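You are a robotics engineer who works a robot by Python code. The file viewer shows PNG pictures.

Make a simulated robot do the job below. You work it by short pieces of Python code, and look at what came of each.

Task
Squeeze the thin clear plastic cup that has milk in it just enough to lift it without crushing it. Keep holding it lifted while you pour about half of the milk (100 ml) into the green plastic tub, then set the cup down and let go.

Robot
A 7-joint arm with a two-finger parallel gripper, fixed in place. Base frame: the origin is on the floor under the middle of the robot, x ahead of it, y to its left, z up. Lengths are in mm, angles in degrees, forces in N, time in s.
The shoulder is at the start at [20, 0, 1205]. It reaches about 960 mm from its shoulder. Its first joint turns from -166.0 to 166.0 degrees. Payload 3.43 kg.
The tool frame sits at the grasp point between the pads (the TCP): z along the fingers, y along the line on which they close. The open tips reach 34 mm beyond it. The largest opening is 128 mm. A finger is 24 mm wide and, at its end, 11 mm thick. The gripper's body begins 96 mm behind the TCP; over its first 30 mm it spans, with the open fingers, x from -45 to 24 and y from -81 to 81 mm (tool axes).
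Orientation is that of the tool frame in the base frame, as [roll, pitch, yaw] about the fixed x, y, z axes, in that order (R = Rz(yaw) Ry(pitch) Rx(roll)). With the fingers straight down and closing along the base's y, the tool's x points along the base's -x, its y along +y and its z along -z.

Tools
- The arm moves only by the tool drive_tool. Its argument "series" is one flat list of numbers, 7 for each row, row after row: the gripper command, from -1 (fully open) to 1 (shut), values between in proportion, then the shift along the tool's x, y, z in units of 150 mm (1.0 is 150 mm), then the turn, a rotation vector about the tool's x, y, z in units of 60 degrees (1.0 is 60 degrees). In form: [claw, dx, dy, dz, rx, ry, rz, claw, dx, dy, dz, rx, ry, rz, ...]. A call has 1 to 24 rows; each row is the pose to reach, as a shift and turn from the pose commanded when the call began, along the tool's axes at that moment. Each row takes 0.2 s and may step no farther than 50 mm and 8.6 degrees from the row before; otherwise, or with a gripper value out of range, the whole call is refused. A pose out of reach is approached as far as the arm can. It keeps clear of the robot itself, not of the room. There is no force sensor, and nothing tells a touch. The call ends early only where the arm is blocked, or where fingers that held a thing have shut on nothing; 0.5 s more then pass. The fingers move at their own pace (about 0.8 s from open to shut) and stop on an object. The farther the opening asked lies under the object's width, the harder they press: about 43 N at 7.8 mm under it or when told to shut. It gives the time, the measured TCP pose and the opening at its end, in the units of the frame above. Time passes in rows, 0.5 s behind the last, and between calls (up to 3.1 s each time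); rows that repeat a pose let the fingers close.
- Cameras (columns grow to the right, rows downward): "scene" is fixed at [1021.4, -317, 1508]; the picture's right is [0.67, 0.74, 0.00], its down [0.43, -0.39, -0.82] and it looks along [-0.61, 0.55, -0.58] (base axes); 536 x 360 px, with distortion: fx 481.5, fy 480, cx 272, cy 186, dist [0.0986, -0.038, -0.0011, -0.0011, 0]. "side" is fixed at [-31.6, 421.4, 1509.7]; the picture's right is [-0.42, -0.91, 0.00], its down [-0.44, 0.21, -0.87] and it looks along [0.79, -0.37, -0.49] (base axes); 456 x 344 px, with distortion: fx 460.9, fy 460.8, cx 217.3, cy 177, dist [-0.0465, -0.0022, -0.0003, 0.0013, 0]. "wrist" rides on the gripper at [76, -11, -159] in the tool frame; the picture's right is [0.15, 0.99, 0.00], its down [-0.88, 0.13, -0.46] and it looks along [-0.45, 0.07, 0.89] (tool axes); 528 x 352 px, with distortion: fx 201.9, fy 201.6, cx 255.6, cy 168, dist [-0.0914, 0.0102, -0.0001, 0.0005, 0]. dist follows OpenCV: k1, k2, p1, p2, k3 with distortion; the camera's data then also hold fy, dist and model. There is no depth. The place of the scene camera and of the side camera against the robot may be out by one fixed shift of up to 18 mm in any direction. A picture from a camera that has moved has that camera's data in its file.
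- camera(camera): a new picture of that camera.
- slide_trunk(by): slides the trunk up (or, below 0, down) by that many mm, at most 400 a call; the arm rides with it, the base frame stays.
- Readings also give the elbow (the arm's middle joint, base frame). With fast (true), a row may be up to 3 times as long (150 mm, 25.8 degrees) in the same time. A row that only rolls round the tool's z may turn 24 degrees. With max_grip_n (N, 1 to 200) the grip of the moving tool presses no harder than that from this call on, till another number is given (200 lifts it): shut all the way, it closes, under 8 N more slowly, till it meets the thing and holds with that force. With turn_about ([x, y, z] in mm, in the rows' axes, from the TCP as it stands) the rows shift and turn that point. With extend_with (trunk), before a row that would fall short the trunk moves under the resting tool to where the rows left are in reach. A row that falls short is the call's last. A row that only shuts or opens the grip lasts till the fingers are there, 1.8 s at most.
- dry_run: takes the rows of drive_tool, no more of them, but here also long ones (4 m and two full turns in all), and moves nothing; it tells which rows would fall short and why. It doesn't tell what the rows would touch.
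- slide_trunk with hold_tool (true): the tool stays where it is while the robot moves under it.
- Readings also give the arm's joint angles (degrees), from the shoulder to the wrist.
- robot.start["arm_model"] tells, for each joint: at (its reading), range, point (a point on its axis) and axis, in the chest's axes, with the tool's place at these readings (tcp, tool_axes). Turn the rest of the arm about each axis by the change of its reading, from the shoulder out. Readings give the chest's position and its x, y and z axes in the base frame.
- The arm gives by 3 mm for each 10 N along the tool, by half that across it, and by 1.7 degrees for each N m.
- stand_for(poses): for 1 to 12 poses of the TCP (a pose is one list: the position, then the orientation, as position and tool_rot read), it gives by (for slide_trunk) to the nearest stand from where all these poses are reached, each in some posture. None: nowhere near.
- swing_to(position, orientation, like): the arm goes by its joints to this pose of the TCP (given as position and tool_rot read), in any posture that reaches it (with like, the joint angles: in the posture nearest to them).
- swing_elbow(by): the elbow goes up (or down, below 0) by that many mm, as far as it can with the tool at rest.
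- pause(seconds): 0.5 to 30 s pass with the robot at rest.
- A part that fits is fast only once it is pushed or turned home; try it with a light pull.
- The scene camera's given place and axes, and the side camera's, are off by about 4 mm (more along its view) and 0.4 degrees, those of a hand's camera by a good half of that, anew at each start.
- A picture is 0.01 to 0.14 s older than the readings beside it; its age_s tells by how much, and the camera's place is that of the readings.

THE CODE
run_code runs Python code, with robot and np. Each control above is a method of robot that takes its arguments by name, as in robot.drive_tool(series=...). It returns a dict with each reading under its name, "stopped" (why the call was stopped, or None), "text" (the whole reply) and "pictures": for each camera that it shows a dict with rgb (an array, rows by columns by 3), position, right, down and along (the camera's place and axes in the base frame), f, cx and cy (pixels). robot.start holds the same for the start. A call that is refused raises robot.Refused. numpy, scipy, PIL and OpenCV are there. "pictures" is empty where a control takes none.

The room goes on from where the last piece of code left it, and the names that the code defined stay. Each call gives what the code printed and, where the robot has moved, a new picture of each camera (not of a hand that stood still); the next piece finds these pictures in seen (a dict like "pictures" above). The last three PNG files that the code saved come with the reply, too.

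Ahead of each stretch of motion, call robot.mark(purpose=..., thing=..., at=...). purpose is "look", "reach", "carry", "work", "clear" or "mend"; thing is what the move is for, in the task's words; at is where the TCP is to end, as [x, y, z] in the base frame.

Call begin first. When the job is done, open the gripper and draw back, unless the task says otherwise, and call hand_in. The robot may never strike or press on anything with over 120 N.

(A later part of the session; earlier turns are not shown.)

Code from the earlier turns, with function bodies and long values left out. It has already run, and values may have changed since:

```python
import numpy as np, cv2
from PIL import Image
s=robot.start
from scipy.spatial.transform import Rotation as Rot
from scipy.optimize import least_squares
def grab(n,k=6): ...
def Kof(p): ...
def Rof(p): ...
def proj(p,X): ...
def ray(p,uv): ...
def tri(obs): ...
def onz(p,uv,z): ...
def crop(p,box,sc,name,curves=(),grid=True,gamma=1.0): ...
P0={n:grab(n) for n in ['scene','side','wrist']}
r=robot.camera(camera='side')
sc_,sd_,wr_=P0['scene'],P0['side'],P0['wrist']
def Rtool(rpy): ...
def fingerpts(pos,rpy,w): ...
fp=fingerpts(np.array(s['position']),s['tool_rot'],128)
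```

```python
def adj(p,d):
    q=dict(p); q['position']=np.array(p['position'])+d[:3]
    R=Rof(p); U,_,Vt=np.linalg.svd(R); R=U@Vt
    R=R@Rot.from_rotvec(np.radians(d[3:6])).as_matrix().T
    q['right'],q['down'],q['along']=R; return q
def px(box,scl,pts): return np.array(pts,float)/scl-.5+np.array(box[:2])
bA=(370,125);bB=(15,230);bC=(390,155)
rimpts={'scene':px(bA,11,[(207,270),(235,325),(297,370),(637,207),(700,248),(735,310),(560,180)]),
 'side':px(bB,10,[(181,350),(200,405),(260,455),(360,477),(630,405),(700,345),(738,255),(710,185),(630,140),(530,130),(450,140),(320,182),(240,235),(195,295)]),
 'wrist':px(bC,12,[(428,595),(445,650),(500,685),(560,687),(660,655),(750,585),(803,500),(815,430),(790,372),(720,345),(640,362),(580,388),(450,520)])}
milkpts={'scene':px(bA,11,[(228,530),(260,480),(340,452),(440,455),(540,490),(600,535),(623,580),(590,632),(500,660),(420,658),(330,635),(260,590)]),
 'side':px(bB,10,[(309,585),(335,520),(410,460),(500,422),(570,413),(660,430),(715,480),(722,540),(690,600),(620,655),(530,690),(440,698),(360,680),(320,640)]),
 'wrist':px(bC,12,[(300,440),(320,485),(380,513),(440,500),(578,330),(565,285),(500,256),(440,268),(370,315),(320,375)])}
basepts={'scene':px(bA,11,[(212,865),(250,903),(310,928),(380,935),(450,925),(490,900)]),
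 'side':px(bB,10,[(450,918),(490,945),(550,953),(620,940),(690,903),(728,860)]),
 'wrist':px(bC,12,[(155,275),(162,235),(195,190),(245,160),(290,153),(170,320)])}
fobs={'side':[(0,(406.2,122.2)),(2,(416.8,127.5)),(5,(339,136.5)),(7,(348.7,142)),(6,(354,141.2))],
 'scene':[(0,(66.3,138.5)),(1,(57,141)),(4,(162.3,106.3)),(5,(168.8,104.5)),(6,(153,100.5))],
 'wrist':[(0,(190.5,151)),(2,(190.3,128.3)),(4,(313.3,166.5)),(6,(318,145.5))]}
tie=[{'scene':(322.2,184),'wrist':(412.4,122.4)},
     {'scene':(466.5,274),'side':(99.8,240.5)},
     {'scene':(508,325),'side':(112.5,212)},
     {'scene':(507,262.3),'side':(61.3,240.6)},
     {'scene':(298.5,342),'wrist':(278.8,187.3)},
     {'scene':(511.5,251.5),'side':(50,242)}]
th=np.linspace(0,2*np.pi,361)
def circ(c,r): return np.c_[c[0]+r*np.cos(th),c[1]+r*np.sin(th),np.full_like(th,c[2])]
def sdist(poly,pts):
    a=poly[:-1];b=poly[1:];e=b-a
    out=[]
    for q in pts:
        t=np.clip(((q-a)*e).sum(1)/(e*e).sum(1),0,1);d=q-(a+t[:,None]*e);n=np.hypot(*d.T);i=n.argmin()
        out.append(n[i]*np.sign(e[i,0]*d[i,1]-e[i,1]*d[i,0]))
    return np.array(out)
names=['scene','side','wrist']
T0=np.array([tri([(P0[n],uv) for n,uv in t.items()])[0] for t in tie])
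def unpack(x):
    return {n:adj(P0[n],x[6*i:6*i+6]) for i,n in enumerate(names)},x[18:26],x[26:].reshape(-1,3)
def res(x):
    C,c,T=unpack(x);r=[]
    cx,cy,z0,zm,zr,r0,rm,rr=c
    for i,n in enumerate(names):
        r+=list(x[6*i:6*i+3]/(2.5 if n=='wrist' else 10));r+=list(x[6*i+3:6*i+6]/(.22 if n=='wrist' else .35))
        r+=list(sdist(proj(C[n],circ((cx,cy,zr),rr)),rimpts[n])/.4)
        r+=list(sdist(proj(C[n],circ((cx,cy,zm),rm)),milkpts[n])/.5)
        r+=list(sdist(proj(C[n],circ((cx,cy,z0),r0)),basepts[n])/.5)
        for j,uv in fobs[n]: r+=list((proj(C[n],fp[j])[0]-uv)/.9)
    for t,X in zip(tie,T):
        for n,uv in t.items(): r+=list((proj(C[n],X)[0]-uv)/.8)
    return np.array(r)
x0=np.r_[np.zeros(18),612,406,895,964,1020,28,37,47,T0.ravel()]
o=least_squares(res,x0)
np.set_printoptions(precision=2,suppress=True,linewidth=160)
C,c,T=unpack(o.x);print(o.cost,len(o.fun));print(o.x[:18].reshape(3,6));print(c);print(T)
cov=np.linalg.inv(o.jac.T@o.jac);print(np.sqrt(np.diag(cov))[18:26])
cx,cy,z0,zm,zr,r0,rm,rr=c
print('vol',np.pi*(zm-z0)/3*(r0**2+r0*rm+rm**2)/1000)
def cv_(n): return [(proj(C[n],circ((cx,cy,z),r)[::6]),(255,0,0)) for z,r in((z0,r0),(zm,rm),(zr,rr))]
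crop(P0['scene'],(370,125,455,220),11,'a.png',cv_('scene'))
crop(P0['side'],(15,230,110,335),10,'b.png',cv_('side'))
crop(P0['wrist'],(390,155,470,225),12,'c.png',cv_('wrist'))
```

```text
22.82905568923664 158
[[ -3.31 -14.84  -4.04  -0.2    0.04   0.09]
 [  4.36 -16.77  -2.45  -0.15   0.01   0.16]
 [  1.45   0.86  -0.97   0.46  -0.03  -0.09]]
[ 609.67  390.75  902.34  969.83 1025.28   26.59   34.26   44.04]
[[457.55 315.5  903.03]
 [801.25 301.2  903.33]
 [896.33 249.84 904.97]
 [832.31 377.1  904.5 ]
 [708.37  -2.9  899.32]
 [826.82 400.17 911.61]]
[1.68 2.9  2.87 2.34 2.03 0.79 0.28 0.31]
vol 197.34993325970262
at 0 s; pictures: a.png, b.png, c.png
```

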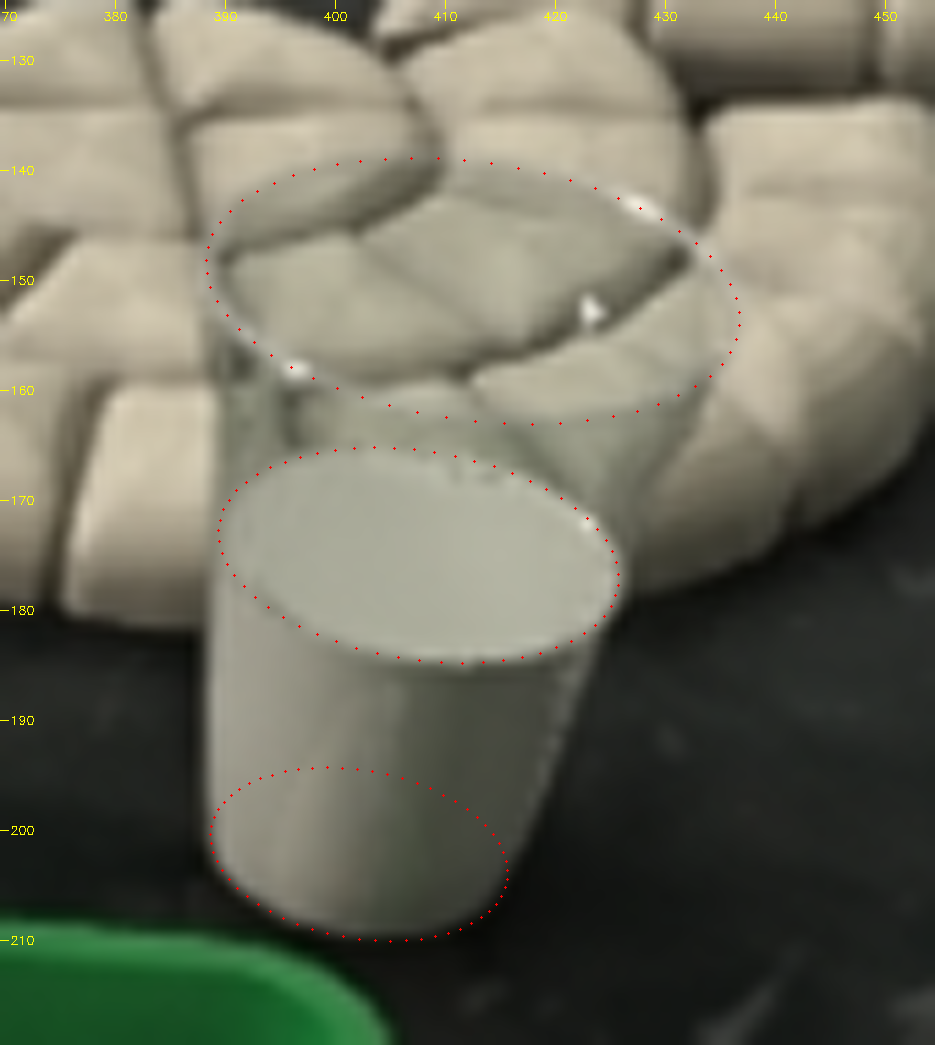

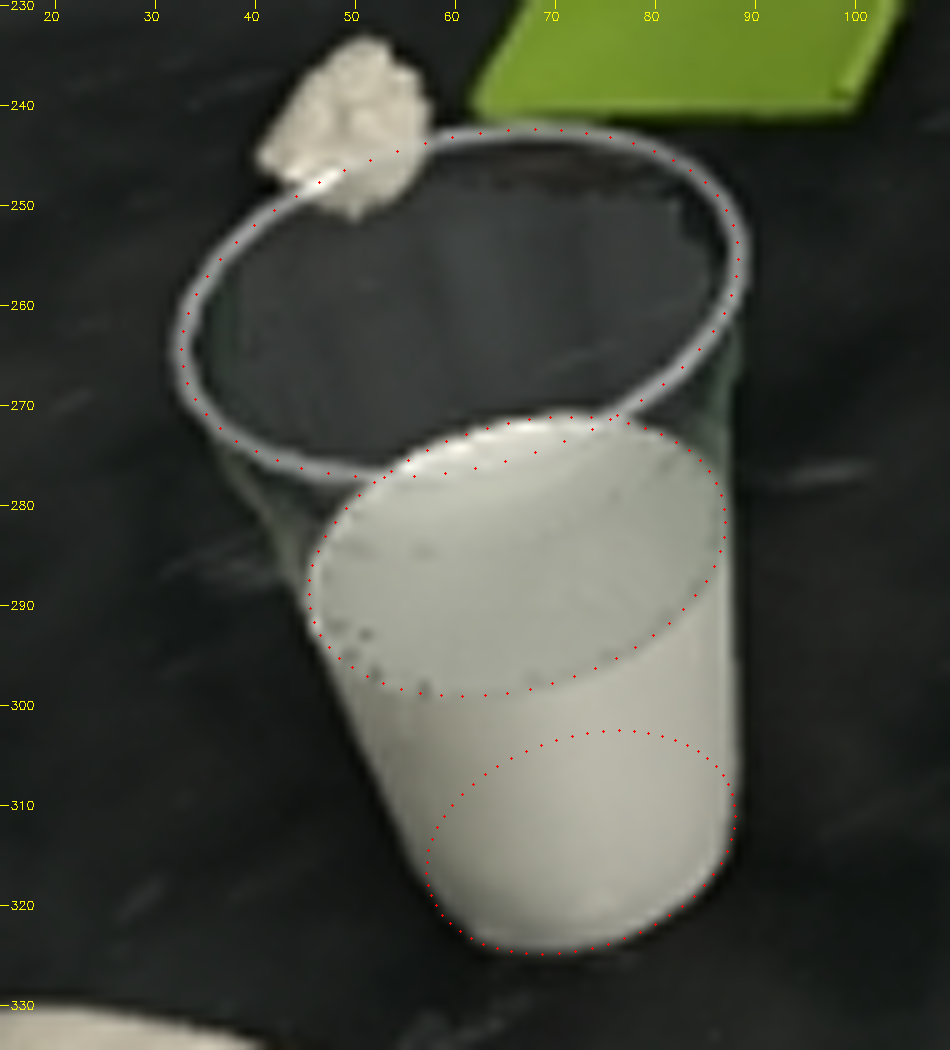

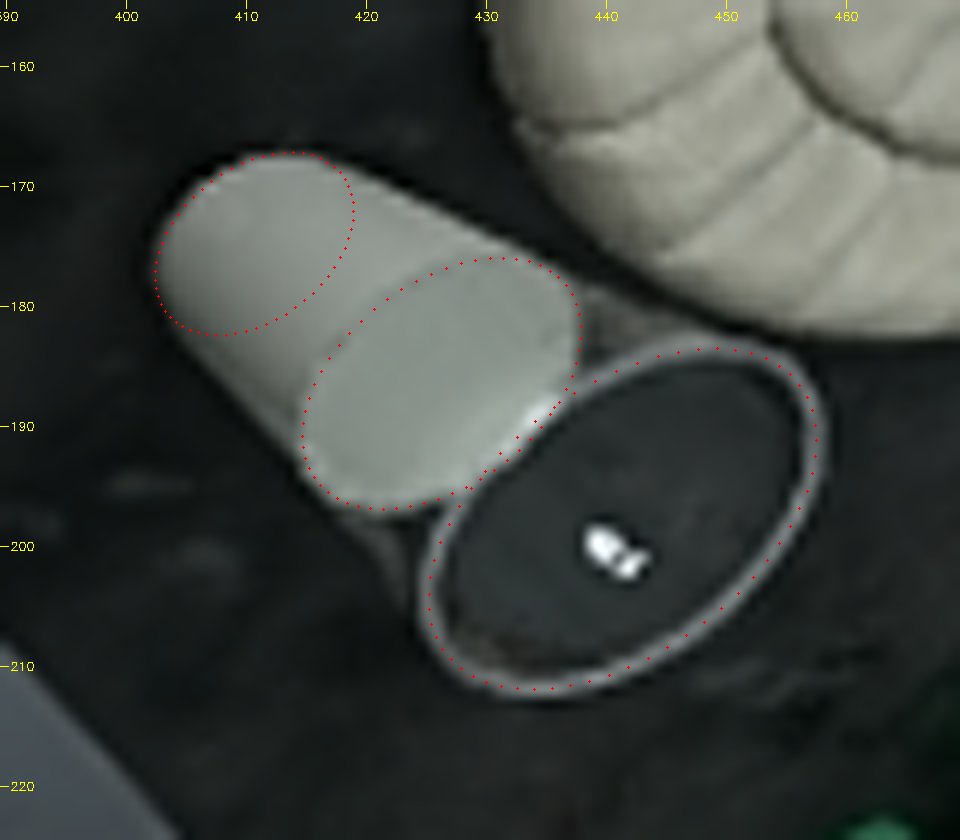

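```python
tubpts={'scene':px((270,165),5,[(230,196),(350,204),(480,216),(590,225),(683,290),(705,450),(725,600),(740,720),(660,802),(500,783),(330,762),(180,745),(95,660),(115,520),(135,380),(157,240),(180,205),(655,243),(725,785),(112,718)]),
 'side':px((0,170),5,[(950,81),(1050,103),(1150,128),(1230,150),(890,100),(820,160),(720,252),(635,335),(622,360),(650,390),(750,424),(860,460),(960,490),(1258,180),(915,83)])}
def rrect(c,a,L,W,r,z):
    pts=[]
    for k,(sx,sy) in enumerate([(1,1),(-1,1),(-1,-1),(1,-1)]):
        t=np.linspace(k*np.pi/2,(k+1)*np.pi/2,12)
        pts+=list(np.c_[sx*(L/2-r)+r*np.cos(t),sy*(W/2-r)+r*np.sin(t)])
    pts=np.array(pts+[pts[0]])
    pts=np.vstack([np.linspace(pts[i],pts[i+1],max(2,int(np.linalg.norm(pts[i+1]-pts[i])/4)),endpoint=False) for i in range(len(pts)-1)]+[pts[:1]])
    ca,sa=np.cos(np.radians(a)),np.sin(np.radians(a))
    return np.c_[pts@np.array([[ca,sa],[-sa,ca]])+c,np.full(len(pts),z)]
def rt(x): return np.concatenate([sdist(proj(C[n],rrect(x[:2],*x[2:])),tubpts[n]) for n in tubpts])
ot=least_squares(rt,[680,150,-45,260,190,25,990]);print(ot.x,ot.cost)
tub=ot.x
def ortho(p,z,x0=300,x1=1100,y0=-100,y1=900):
    xs=np.arange(x1,x0,-1.);ys=np.arange(y1,y0,-1.)
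    X,Y=np.meshgrid(xs,ys,indexing='ij');Pw=np.c_[X.ravel(),Y.ravel(),np.full(X.size,z)]
    cc=(Pw-p['position'])@Rof(p).T;x=cc[:,0]/cc[:,2];y=cc[:,1]/cc[:,2];r2=x*x+y*y;k=p['dist']
    f=1+k[0]*r2+k[1]*r2*r2
    u=(x*f+2*k[2]*x*y+k[3]*(r2+2*x*x))*p['f']+p['cx'];v=(y*f+k[2]*(r2+2*y*y)+2*k[3]*x*y)*p['fy']+p['cy']
    im=cv2.remap(p['rgb'],u.reshape(X.shape).astype('f4'),v.reshape(X.shape).astype('f4'),cv2.INTER_CUBIC)
    im=(255*(im/255.)**.75).astype('u1')
    for x in range(x0,x1,100): cv2.line(im,(0,x1-x),(len(ys),x1-x),(90,90,0),1);cv2.putText(im,f'x{x}',(0,x1-x-2),0,.45,(255,255,0),1)
    for y in range(y0,y1,100): cv2.line(im,(y1-y,0),(y1-y,len(xs)),(90,90,0),1);cv2.putText(im,f'y{y}',(y1-y,12),0,.45,(255,255,0),1)
    for cur in (rrect(tub[:2],*tub[2:]),circ((cx,cy,0),44)):
        cv2.polylines(im,[np.c_[y1-cur[:,1],x1-cur[:,0]].astype(np.int32)],True,(255,0,0),1)
    return im
Image.fromarray(ortho(C['scene'],901)).save('a.png');Image.fromarray(ortho(C['wrist'],901)).save('b.png');Image.fromarray(ortho(C['side'],901)).save('c.png')
```

```text
[688.98 131.14 -50.1  250.01 178.51  25.48 975.21] 1.4233444090511709
at 0 s; pictures: a.png, b.png, c.png
```

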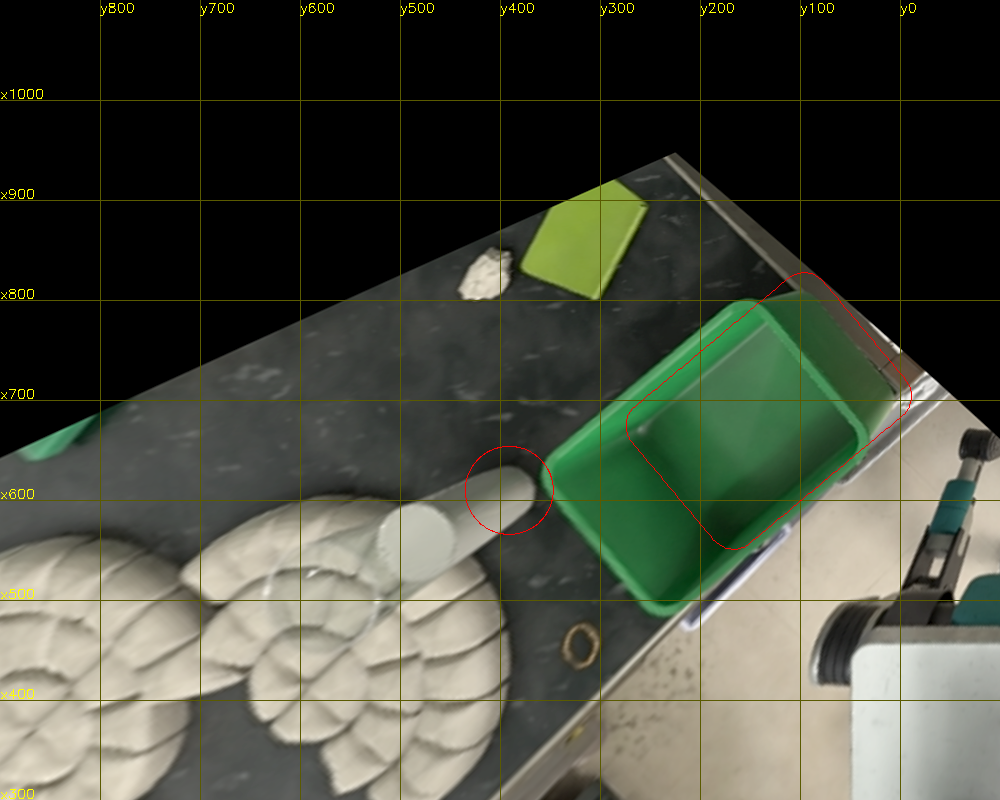

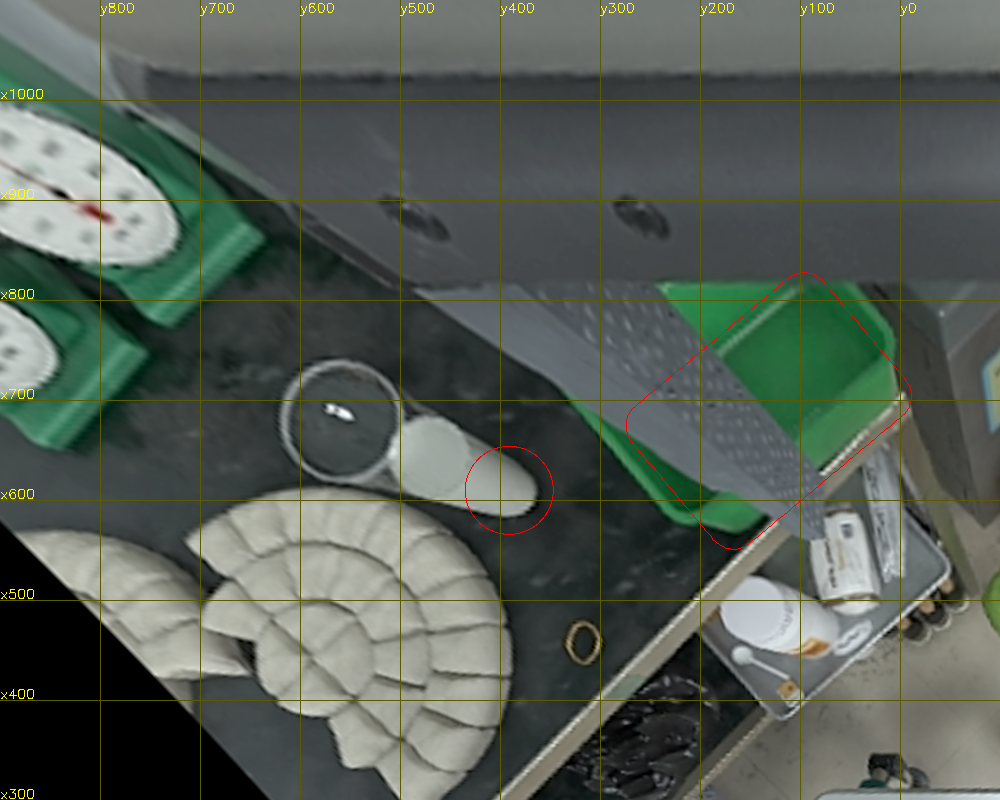

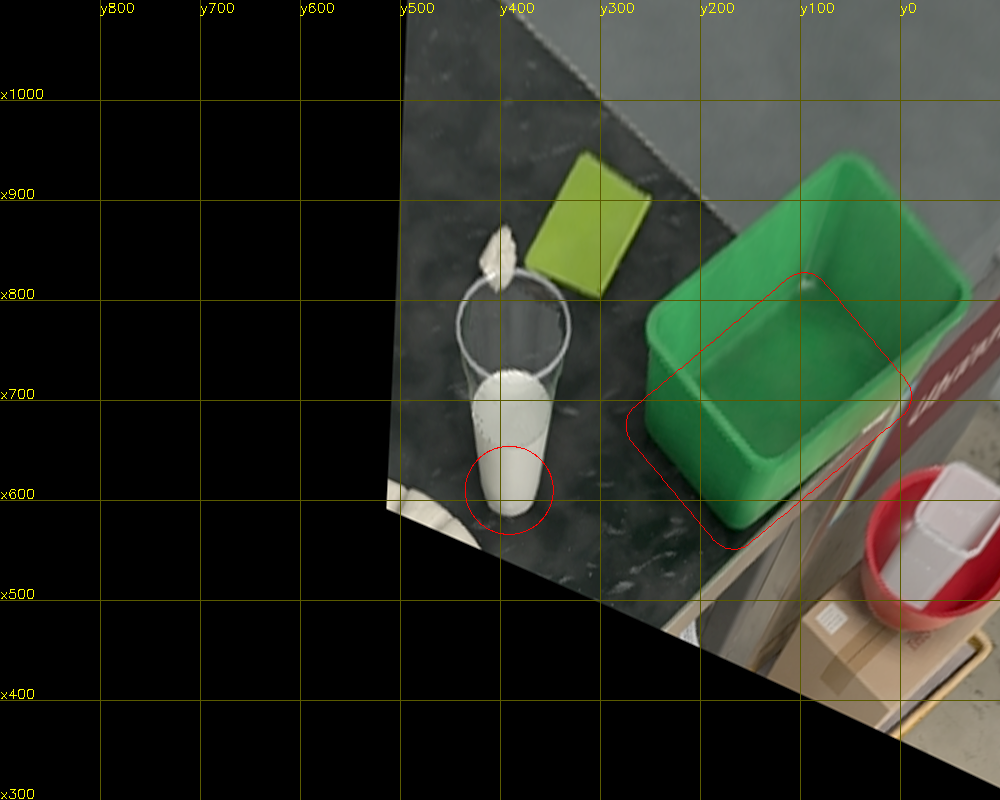

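```python
am=s['arm_model'];q0=np.array(am['at']);lim=np.array(am['range'])
def fk(q,chest=np.array(s['chest position'])):
    R=np.eye(3);t=np.zeros(3);pts=[]
    for i in range(7):
        a=np.array(am['axis'][i]);a=a/np.linalg.norm(a);p=np.array(am['point'][i])
        pts.append(R@p+t+chest)
        Ri=Rot.from_rotvec(a*np.radians(q[i]-q0[i])).as_matrix()
        t=t+R@(p-Ri@p);R=R@Ri
    return R@np.array(am['tcp'])+t+chest,R@np.array(am['tool_axes']).T,np.array(pts)
def ik(p,R,qs,w=.02):
    def f(q):
        a,B,_=fk(q);return np.r_[a-p,np.degrees(Rot.from_matrix(B@R.T).as_rotvec())*5,w*(q-qs)]
    o=least_squares(f,np.clip(qs,lim[:,0]+.1,lim[:,1]-.1),bounds=(lim[:,0],lim[:,1]));return o.x,np.abs(o.fun[:6]).max()
def Rside(az,pitch):
    a,p=np.radians([az,pitch]);z=np.array([np.cos(a)*np.cos(p),np.sin(a)*np.cos(p),-np.sin(p)])
    y=np.array([np.sin(a),-np.cos(a),0]);return np.c_[np.cross(y,z),y,z]
def rpy(R): return Rot.from_matrix(R).as_euler('xyz',degrees=True)
def vol_tilt(deg,r0=26.5,r1=41,H=123.5,head=0):
    t=np.radians(deg);h=(np.arange(1000)+.5)/1000*H;r=r0+(r1-r0)*h/H
    u=(r1*np.sin(t)-(H-h)*np.cos(t)-head)/np.sin(t)   # liquid where lateral > u
    k=np.clip(u/r,-1,1);return (r*r*(np.arccos(k)-k*np.sqrt(1-k*k))).sum()*H/1000/1000
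for d in range(50,78,2): print(d,round(vol_tilt(d,r1=40.5)),round(vol_tilt(d,r1=42)),round(vol_tilt(d,r1=41,head=2)))
print('spiral',tri([(C['scene'],(386,135.5)),(C['wrist'],(488,130.5))]))
for az in(40,45,50):
  R=Rside(az,12);pg=np.array([cx,cy,960])
  for qs in([-25,50,0,90,-150,60,0],[-25,50,0,90,150,60,0],[-25,50,20,90,0,-60,-160],[-25,50,-20,90,0,-60,-160]):
    q,e=ik(pg,R,np.array(qs,float));
    ax=np.array([np.cos(np.radians(az)),np.sin(np.radians(az)),0])
    q2,e2=ik(np.array([640,170,1055.]),Rot.from_rotvec(ax*np.radians(70)).as_matrix()@R,q)
    print(az,q.round(),round(e,2),fk(q)[2][3].round(),'|',q2.round(),round(e2,2))
```

```text
50 236 238 249
52 224 225 237
54 211 211 224
56 197 196 210
58 182 180 195
60 166 163 180
62 149 145 162
64 130 127 144
66 112 108 126
68 95 90 107
70 78 73 90
72 62 57 73
74 47 43 57
76 33 29 43
spiral (array([433.46, 564.72, 914.9 ]), [array([-0.7,  1.1]), array([1.2, 0.5])])
40 [ -86.  118.  -82.  102. -164.   59.   96.] 2.02 [  79.  312. 1032.] | [ -52.  109.  -85.  107. -164.  107.  160.] 0.01
40 [ -7.  68.  28. 102. 164.  58. -22.] 0.06 [ 361.   59. 1312.] | [ 24.  57.  25. 107. 113.  59.  78.] 0.02
40 [ -35.   63.   -6.  102.  -10.  -64. -172.] 0.0 [ 298.  191. 1339.] | [ -4.  54.  -8. 107. -54. -79. -90.] 0.01
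40 [ -40.   63.  -12.  102.   -8.  -64. -167.] 0.0 [ 283.  213. 1335.] | [ -8.  55. -14. 107. -51. -83. -87.] 0.01
45 [ -83.  118.  -83.  101. -164.   66.   95.] 0.64 [  97.  309. 1032.] | [ -48.  110.  -86.  103. -164.  111.  160.] 0.01
45 [-25.  63.   4. 101. 160.  62.   2.] 0.0 [ 326.  142. 1338.] | [  3.  55.  -2. 103. 117.  77.  91.] 0.01
45 [ -30.   63.   -3.  101.  -19.  -63. -172.] 0.0 [ 312.  168. 1338.] | [ -2.  55.  -8. 103. -61. -80. -87.] 0.01
45 [ -38.   64.  -13.  101.  -16.  -66. -164.] 0.0 [ 291.  204. 1332.] | [ -8.  56. -16. 103. -56. -85. -84.] 0.01
50 [ -79.  118.  -84.   99. -164.   72.   93.] 0.04 [ 116.  305. 1033.] | [ -45.  110.  -88.   98. -164.  115.  160.] 0.02
50 [-23.  63.   3.  99. 152.  61.   6.] 0.0 [ 331.  132. 1335.] | [  2.  56.  -4.  98. 111.  79.  95.] 0.01
50 [ -25.   63.    0.  100.  -28.  -62. -172.] 0.0 [ 326.  143. 1335.] | [  1.  57.  -6.  98. -67. -81. -84.] 0.01
50 [ -37.   64.  -14.  100.  -23.  -67. -161.] 0.0 [ 298.  196. 1329.] | [ -8.  58. -18.  98. -61. -88. -81.] 0.01
at 0 s; pictures: none, as the robot has not moved
```

```python
cur={'p':np.array(s['position'],float),'R':Rtool(s['tool_rot'])}
def rows(poses):
    out=[]
    for g,p,R in poses:
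        out+=[float(g)]+list(cur['R'].T@(np.array(p)-cur['p'])/150)+list(np.degrees(Rot.from_matrix(cur['R'].T@R).as_rotvec())/60)
    return [float(v) for v in out]
def steps(poses):
    pp,RR=cur['p'],cur['R'];a=[];b=[]
    for g,p,R in poses:
        a.append(np.linalg.norm(p-pp));b.append(np.degrees(Rot.from_matrix(RR.T@R).magnitude()));pp,RR=p,R
    return np.round(a,1),np.round(b,1)
def go(poses,**k):
    r=robot.drive_tool(series=rows(poses),**k);print(r['text'],r['stopped'])
    if r['stopped'] is None: cur['p'],cur['R']=np.array(poses[-1][1],float),poses[-1][2]
    else: cur['p'],cur['R']=np.array(r['position']),Rtool(r['tool_rot'])
    print('err',np.array(r['position'])-poses[-1][1],np.degrees(Rot.from_matrix(Rtool(r['tool_rot'])@poses[-1][2].T).as_rotvec()))
    return r
def slerp(A,B,u): return A@Rot.from_rotvec(Rot.from_matrix(A.T@B).as_rotvec()*u).as_matrix()
def trap(n,k):
    v=np.minimum(1,np.minimum(np.arange(1,n+1),np.arange(n,0,-1))/(k+.5));return np.cumsum(v)/v.sum()
def ease(n): u=np.arange(1,n+1)/n; return (1-np.cos(np.pi*u))/2
def bez(P,u):
    P=[np.array(p,float) for p in P]
    while len(P)>1:P=[a+(b-a)*u for a,b in zip(P,P[1:])]
    return P[0]
AZ,PI=46,12
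Rg=Rside(AZ,PI);ax=np.array([np.cos(np.radians(AZ)),np.sin(np.radians(AZ)),0]);Z=np.array([0,0,1.])
pg=np.array([cx,cy,958.]);pre=pg-105*ax+50*Z
path=[(-1,bez([cur['p'],[470,60,1230],pre-55*ax+75*Z,pre],u),slerp(cur['R'],Rg,u)) for u in trap(22,3)]
print(steps(path))
q=q0.copy()
for g,p,R in path+[(-1,pg,Rg)]:
    q,e=ik(p,R,q);print(p.round(),R[:,2],q.round(),round(e,2),fk(q)[2][5].round())
print(robot.dry_run(series=rows(path))['text'])
Rp=Rot.from_rotvec(ax*np.radians(70)).as_matrix()@Rg
print(robot.dry_run(series=rows(path[1::2]+[(-1,pg,Rg),(-1,pg+100*Z,Rg),(-1,np.array([630,175,1060.]),Rg),(-1,np.array([630,175,1055.]),Rp)])))
```

```text
(array([ 7.7, 15.6, 23.9, 28.5, 29.2, 29.7, 30. , 30.2, 30.2, 29.9, 29.5, 28.9, 28. , 27. , 25.8, 24.3, 22.7, 20.9, 18.9, 14.6,  8.9,  4.2]), array([2.1, 4.3, 6.4, 7.4, 7.4, 7.4, 7.4, 7.4, 7.4, 7.4, 7.4, 7.4, 7.4, 7.4, 7.4, 7.4, 7.4, 7.4, 7.4, 6.4, 4.3, 2.1]))
[ 471. -104. 1249.] [-0.01  0.02 -1.  ] [ 20.  13.   8.  90.  -1.  77. -11.] 0.0 [ 473. -110. 1500.]
[ 471.  -89. 1247.] [-0.03  0.07 -1.  ] [20. 14.  8. 90.  2. 78. -7.] 0.0 [ 477. -106. 1497.]
[ 471.  -65. 1242.] [-0.05  0.14 -0.99] [19. 15.  8. 90.  5. 79. -3.] 0.0 [ 483. -100. 1490.]
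[ 472.  -38. 1235.] [-0.06  0.22 -0.97] [18. 15.  9. 91. 10. 80.  3.] 0.0 [ 487.  -94. 1479.]
[ 473.  -10. 1226.] [-0.07  0.3  -0.95] [18. 16.  9. 92. 15. 79.  8.] 0.0 [ 490.  -86. 1464.]
[ 475.   18. 1216.] [-0.07  0.38 -0.92] [17. 17. 10. 94. 20. 77. 13.] 0.0 [ 491.  -79. 1447.]
[ 477.   46. 1204.] [-0.05  0.46 -0.89] [17. 18. 10. 97. 25. 74. 17.] 0.0 [ 491.  -70. 1427.]
[ 480.   73. 1192.] [-0.03  0.53 -0.84] [ 16.  18.  11. 100.  30.  71.  20.] 0.0 [ 488.  -61. 1404.]
[ 482.  100. 1179.] [-0.01  0.6  -0.8 ] [ 16.  19.  12. 103.  36.  67.  23.] 0.0 [ 484.  -51. 1379.]
[ 486.  126. 1164.] [ 0.03  0.66 -0.75] [ 16.  20.  13. 106.  43.  62.  24.] 0.0 [ 478.  -40. 1352.]
[ 489.  151. 1150.] [ 0.07  0.71 -0.7 ] [ 15.  22.  14. 110.  50.  58.  24.] 0.0 [ 471.  -28. 1324.]
[ 493.  176. 1134.] [ 0.12  0.76 -0.64] [ 15.  24.  16. 113.  58.  53.  23.] 0.0 [ 462.  -15. 1295.]
[ 497.  199. 1119.] [ 0.18  0.79 -0.58] [ 15.  26.  18. 116.  68.  49.  19.] 0.0 [ 453.   -0. 1266.]
[ 501.  220. 1103.] [ 0.24  0.82 -0.53] [ 15.  29.  21. 119.  79.  46.  14.] 0.0 [ 442.   15. 1236.]
[ 506.  240. 1088.] [ 0.3   0.83 -0.47] [ 15.  32.  23. 121.  92.  44.   7.] 0.0 [ 431.   32. 1206.]
[ 511.  258. 1072.] [ 0.37  0.83 -0.42] [ 13.  36.  23. 123. 105.  44.  -0.] 0.0 [ 419.   50. 1177.]
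[ 516.  275. 1058.] [ 0.43  0.82 -0.37] [ 11.  40.  24. 124. 118.  46.  -7.] 0.0 [ 407.   68. 1149.]
[ 521.  289. 1043.] [ 0.5   0.8  -0.32] [  8.  44.  24. 125. 129.  50. -12.] 0.0 [ 395.   87. 1123.]
[ 527.  301. 1029.] [ 0.57  0.78 -0.27] [  6.  48.  24. 125. 139.  55. -15.] 0.0 [ 384.  106. 1098.]
[ 532.  309. 1018.] [ 0.63  0.74 -0.24] [  4.  52.  25. 124. 146.  59. -17.] 0.0 [ 375.  122. 1078.]
[ 535.  313. 1011.] [ 0.66  0.72 -0.22] [  3.  54.  26. 124. 150.  62. -17.] 0.0 [ 369.  133. 1066.]
[ 537.  315. 1008.] [ 0.68  0.7  -0.21] [  3.  55.  27. 124. 152.  63. -18.] 0.0 [ 366.  139. 1060.]
[610. 391. 958.] [ 0.68  0.7  -0.21] [ -5.  68.  27. 101. 154.  54. -16.] 0.0 [ 439.  214. 1010.]
every row is in reach
{'stopped': None, 'text': 'every row is in reach', 'every row is in reach': '', 'pictures': {}}
at 0 s; pictures: scene, wrist, side
```

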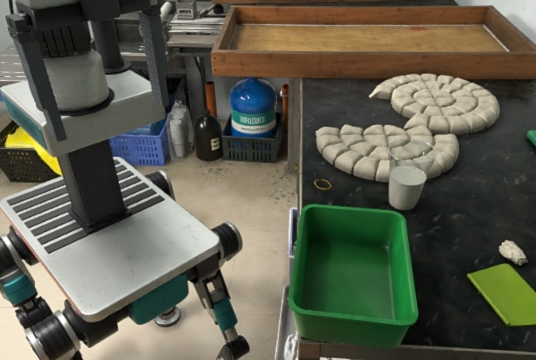

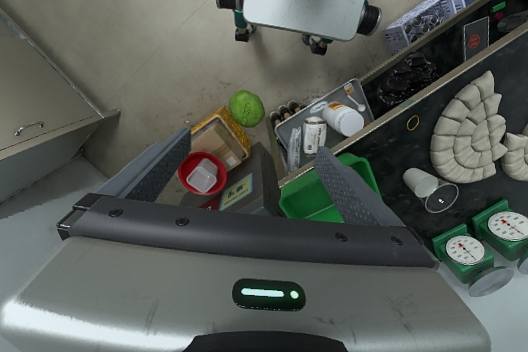

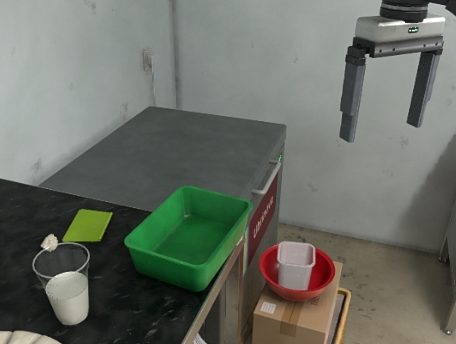

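```python
robot.mark(purpose="reach",thing="thin clear plastic cup with milk",at=[float(v) for v in pg.round(1)])
r1=go(path)
P1={n:grab(n) for n in names}
crop(P1['wrist'],(130,30,400,250),5,'a.png')
crop(P1['scene'],(200,40,470,260),4,'b.png')
crop(P1['side'],(0,150,300,344),4,'c.png')
```

```text
t: 5.0
position: [537.3, 316.9, 1006.7]
tool_rot: [178.9, -78.0, 47.2]
grip_width: 128.1
joint angles: [5.6, 56.8, 29.8, 123.3, 152.2, 62.1, -20.6]
elbow: [338.4, -15.2, 1374.6]
joints allow a turn about the tool's z of: [250.0, -200.0]
trunk travel left (down, up): [-269.0, 56.0]
chest position: [0.7, 0.4, 1204.6]
chest axes: [[1.0, 0.0, 0.0], [0.0, 1.0, -0.0001], [0.0, 0.0001, 1.0]] None
err [ 0.57  1.68 -1.3 ] [-0.16 -0.17  0.12]
at 5 s; pictures: scene, wrist, side, a.png, b.png, c.png
```

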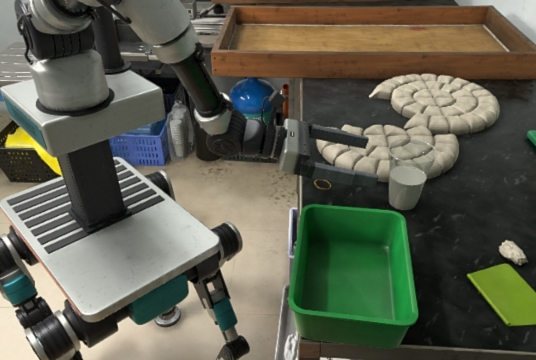

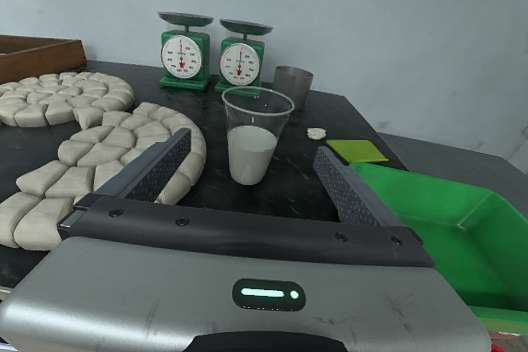

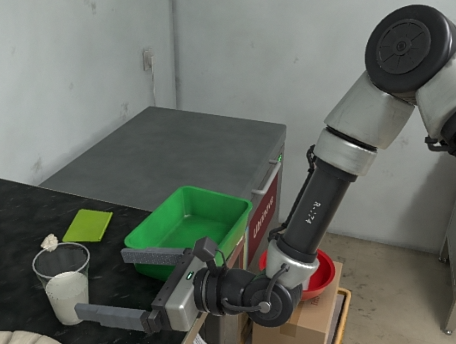

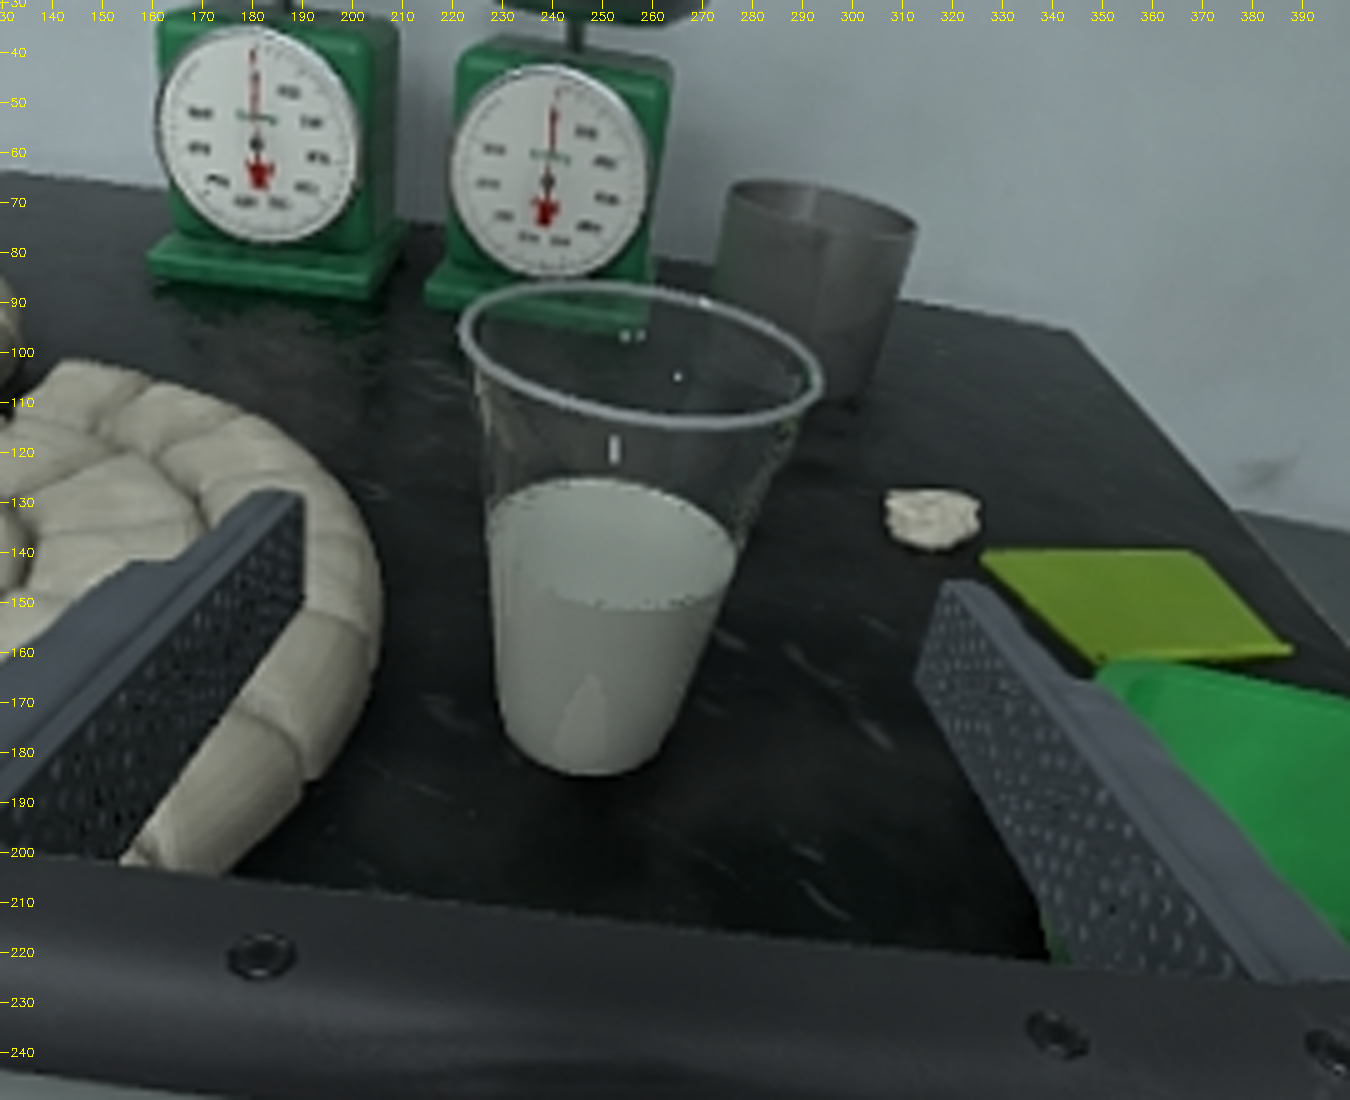

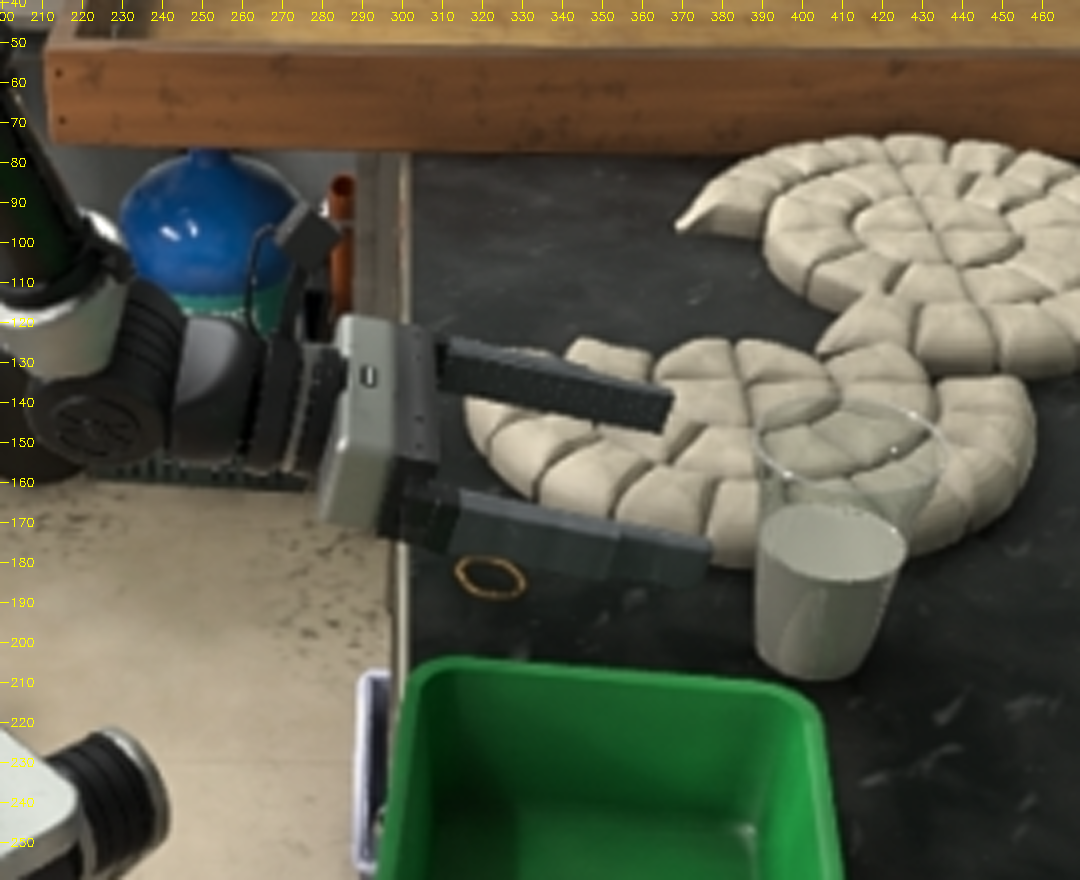

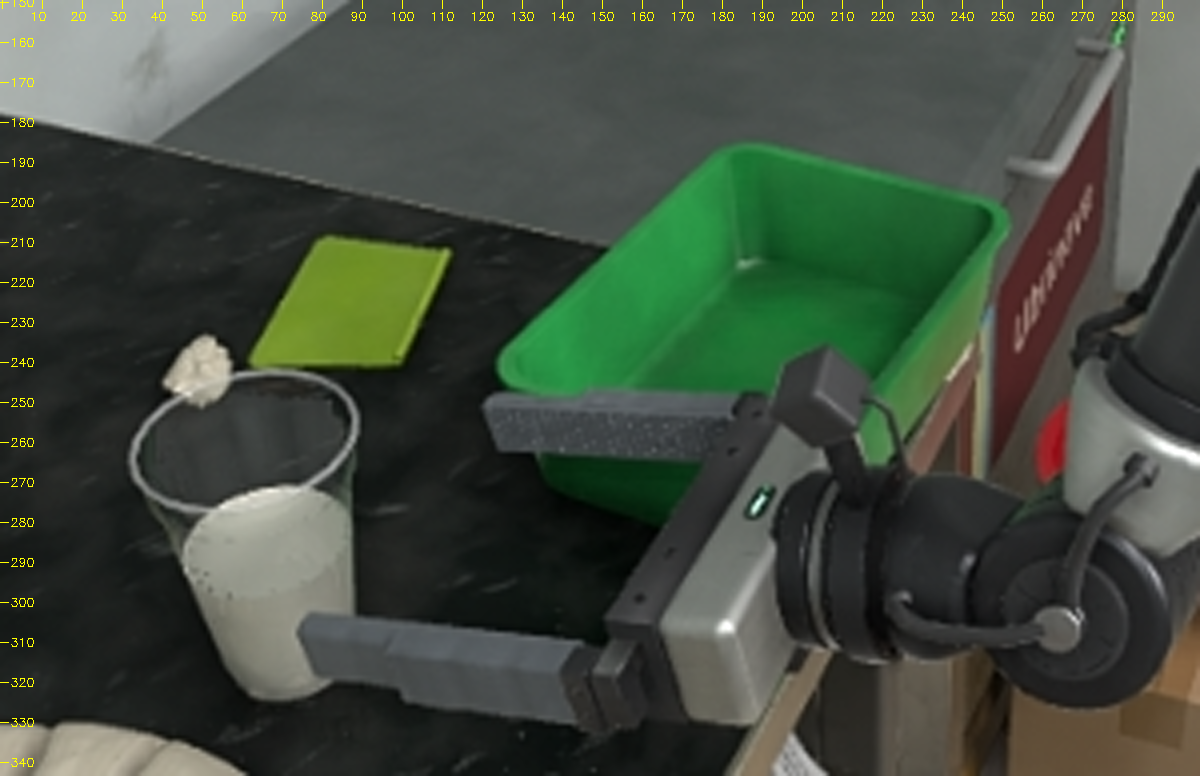

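```python
R0=Rtool(s['tool_rot'])
dw=np.r_[R0.T@o.x[12:15],R0.T@o.x[15:18]]
def wadj(p,R,dw): return adj(p,np.r_[R@dw[:3],R@dw[3:]])
R1=Rtool(r1['tool_rot']);p1=np.array(r1['position'])
W1=wadj(P1['wrist'],R1,dw)
print(P1['wrist']['position'],R1.T@(P1['wrist']['position']-p1),R0.T@(P0['wrist']['position']-s['position']))
print(Rof(P1['wrist'])@R1*100,Rof(P0['wrist'])@R0*100)
print(r1['pictures']['wrist']['position'] if r1['pictures'] else None)
fp1=fingerpts(p1,r1['tool_rot'],128)
crop(P1['wrist'],(205,78,310,192),10,'a.png',[(proj(W1,circ((cx,cy,z),r)[::6]),(255,0,0)) for z,r in((z0,r0),(zm,rm),(zr,rr))],gamma=.7)
crop(P1['scene'],(330,120,400,195),12,'b.png',[(proj(C['scene'],fp1),(255,0,0))],gamma=.6)
crop(P1['side'],(60,235,150,330),10,'c.png',[(proj(C['side'],fp1),(255,0,0))],gamma=.7)
```

```text
[ 432.1  224.  1113.6] [  75.53  -11.02 -159.06] [  75.9  -11.7 -157.7]
[[ 14.54  98.94  -0.39]
 [-88.14  12.78 -45.48]
 [-44.94   6.96  89.06]] [[ 14.55  98.93  -0.01]
 [-88.07  12.95 -45.56]
 [-45.07   6.64  89.02]]
None
at 5 s; pictures: a.png, b.png, c.png
```

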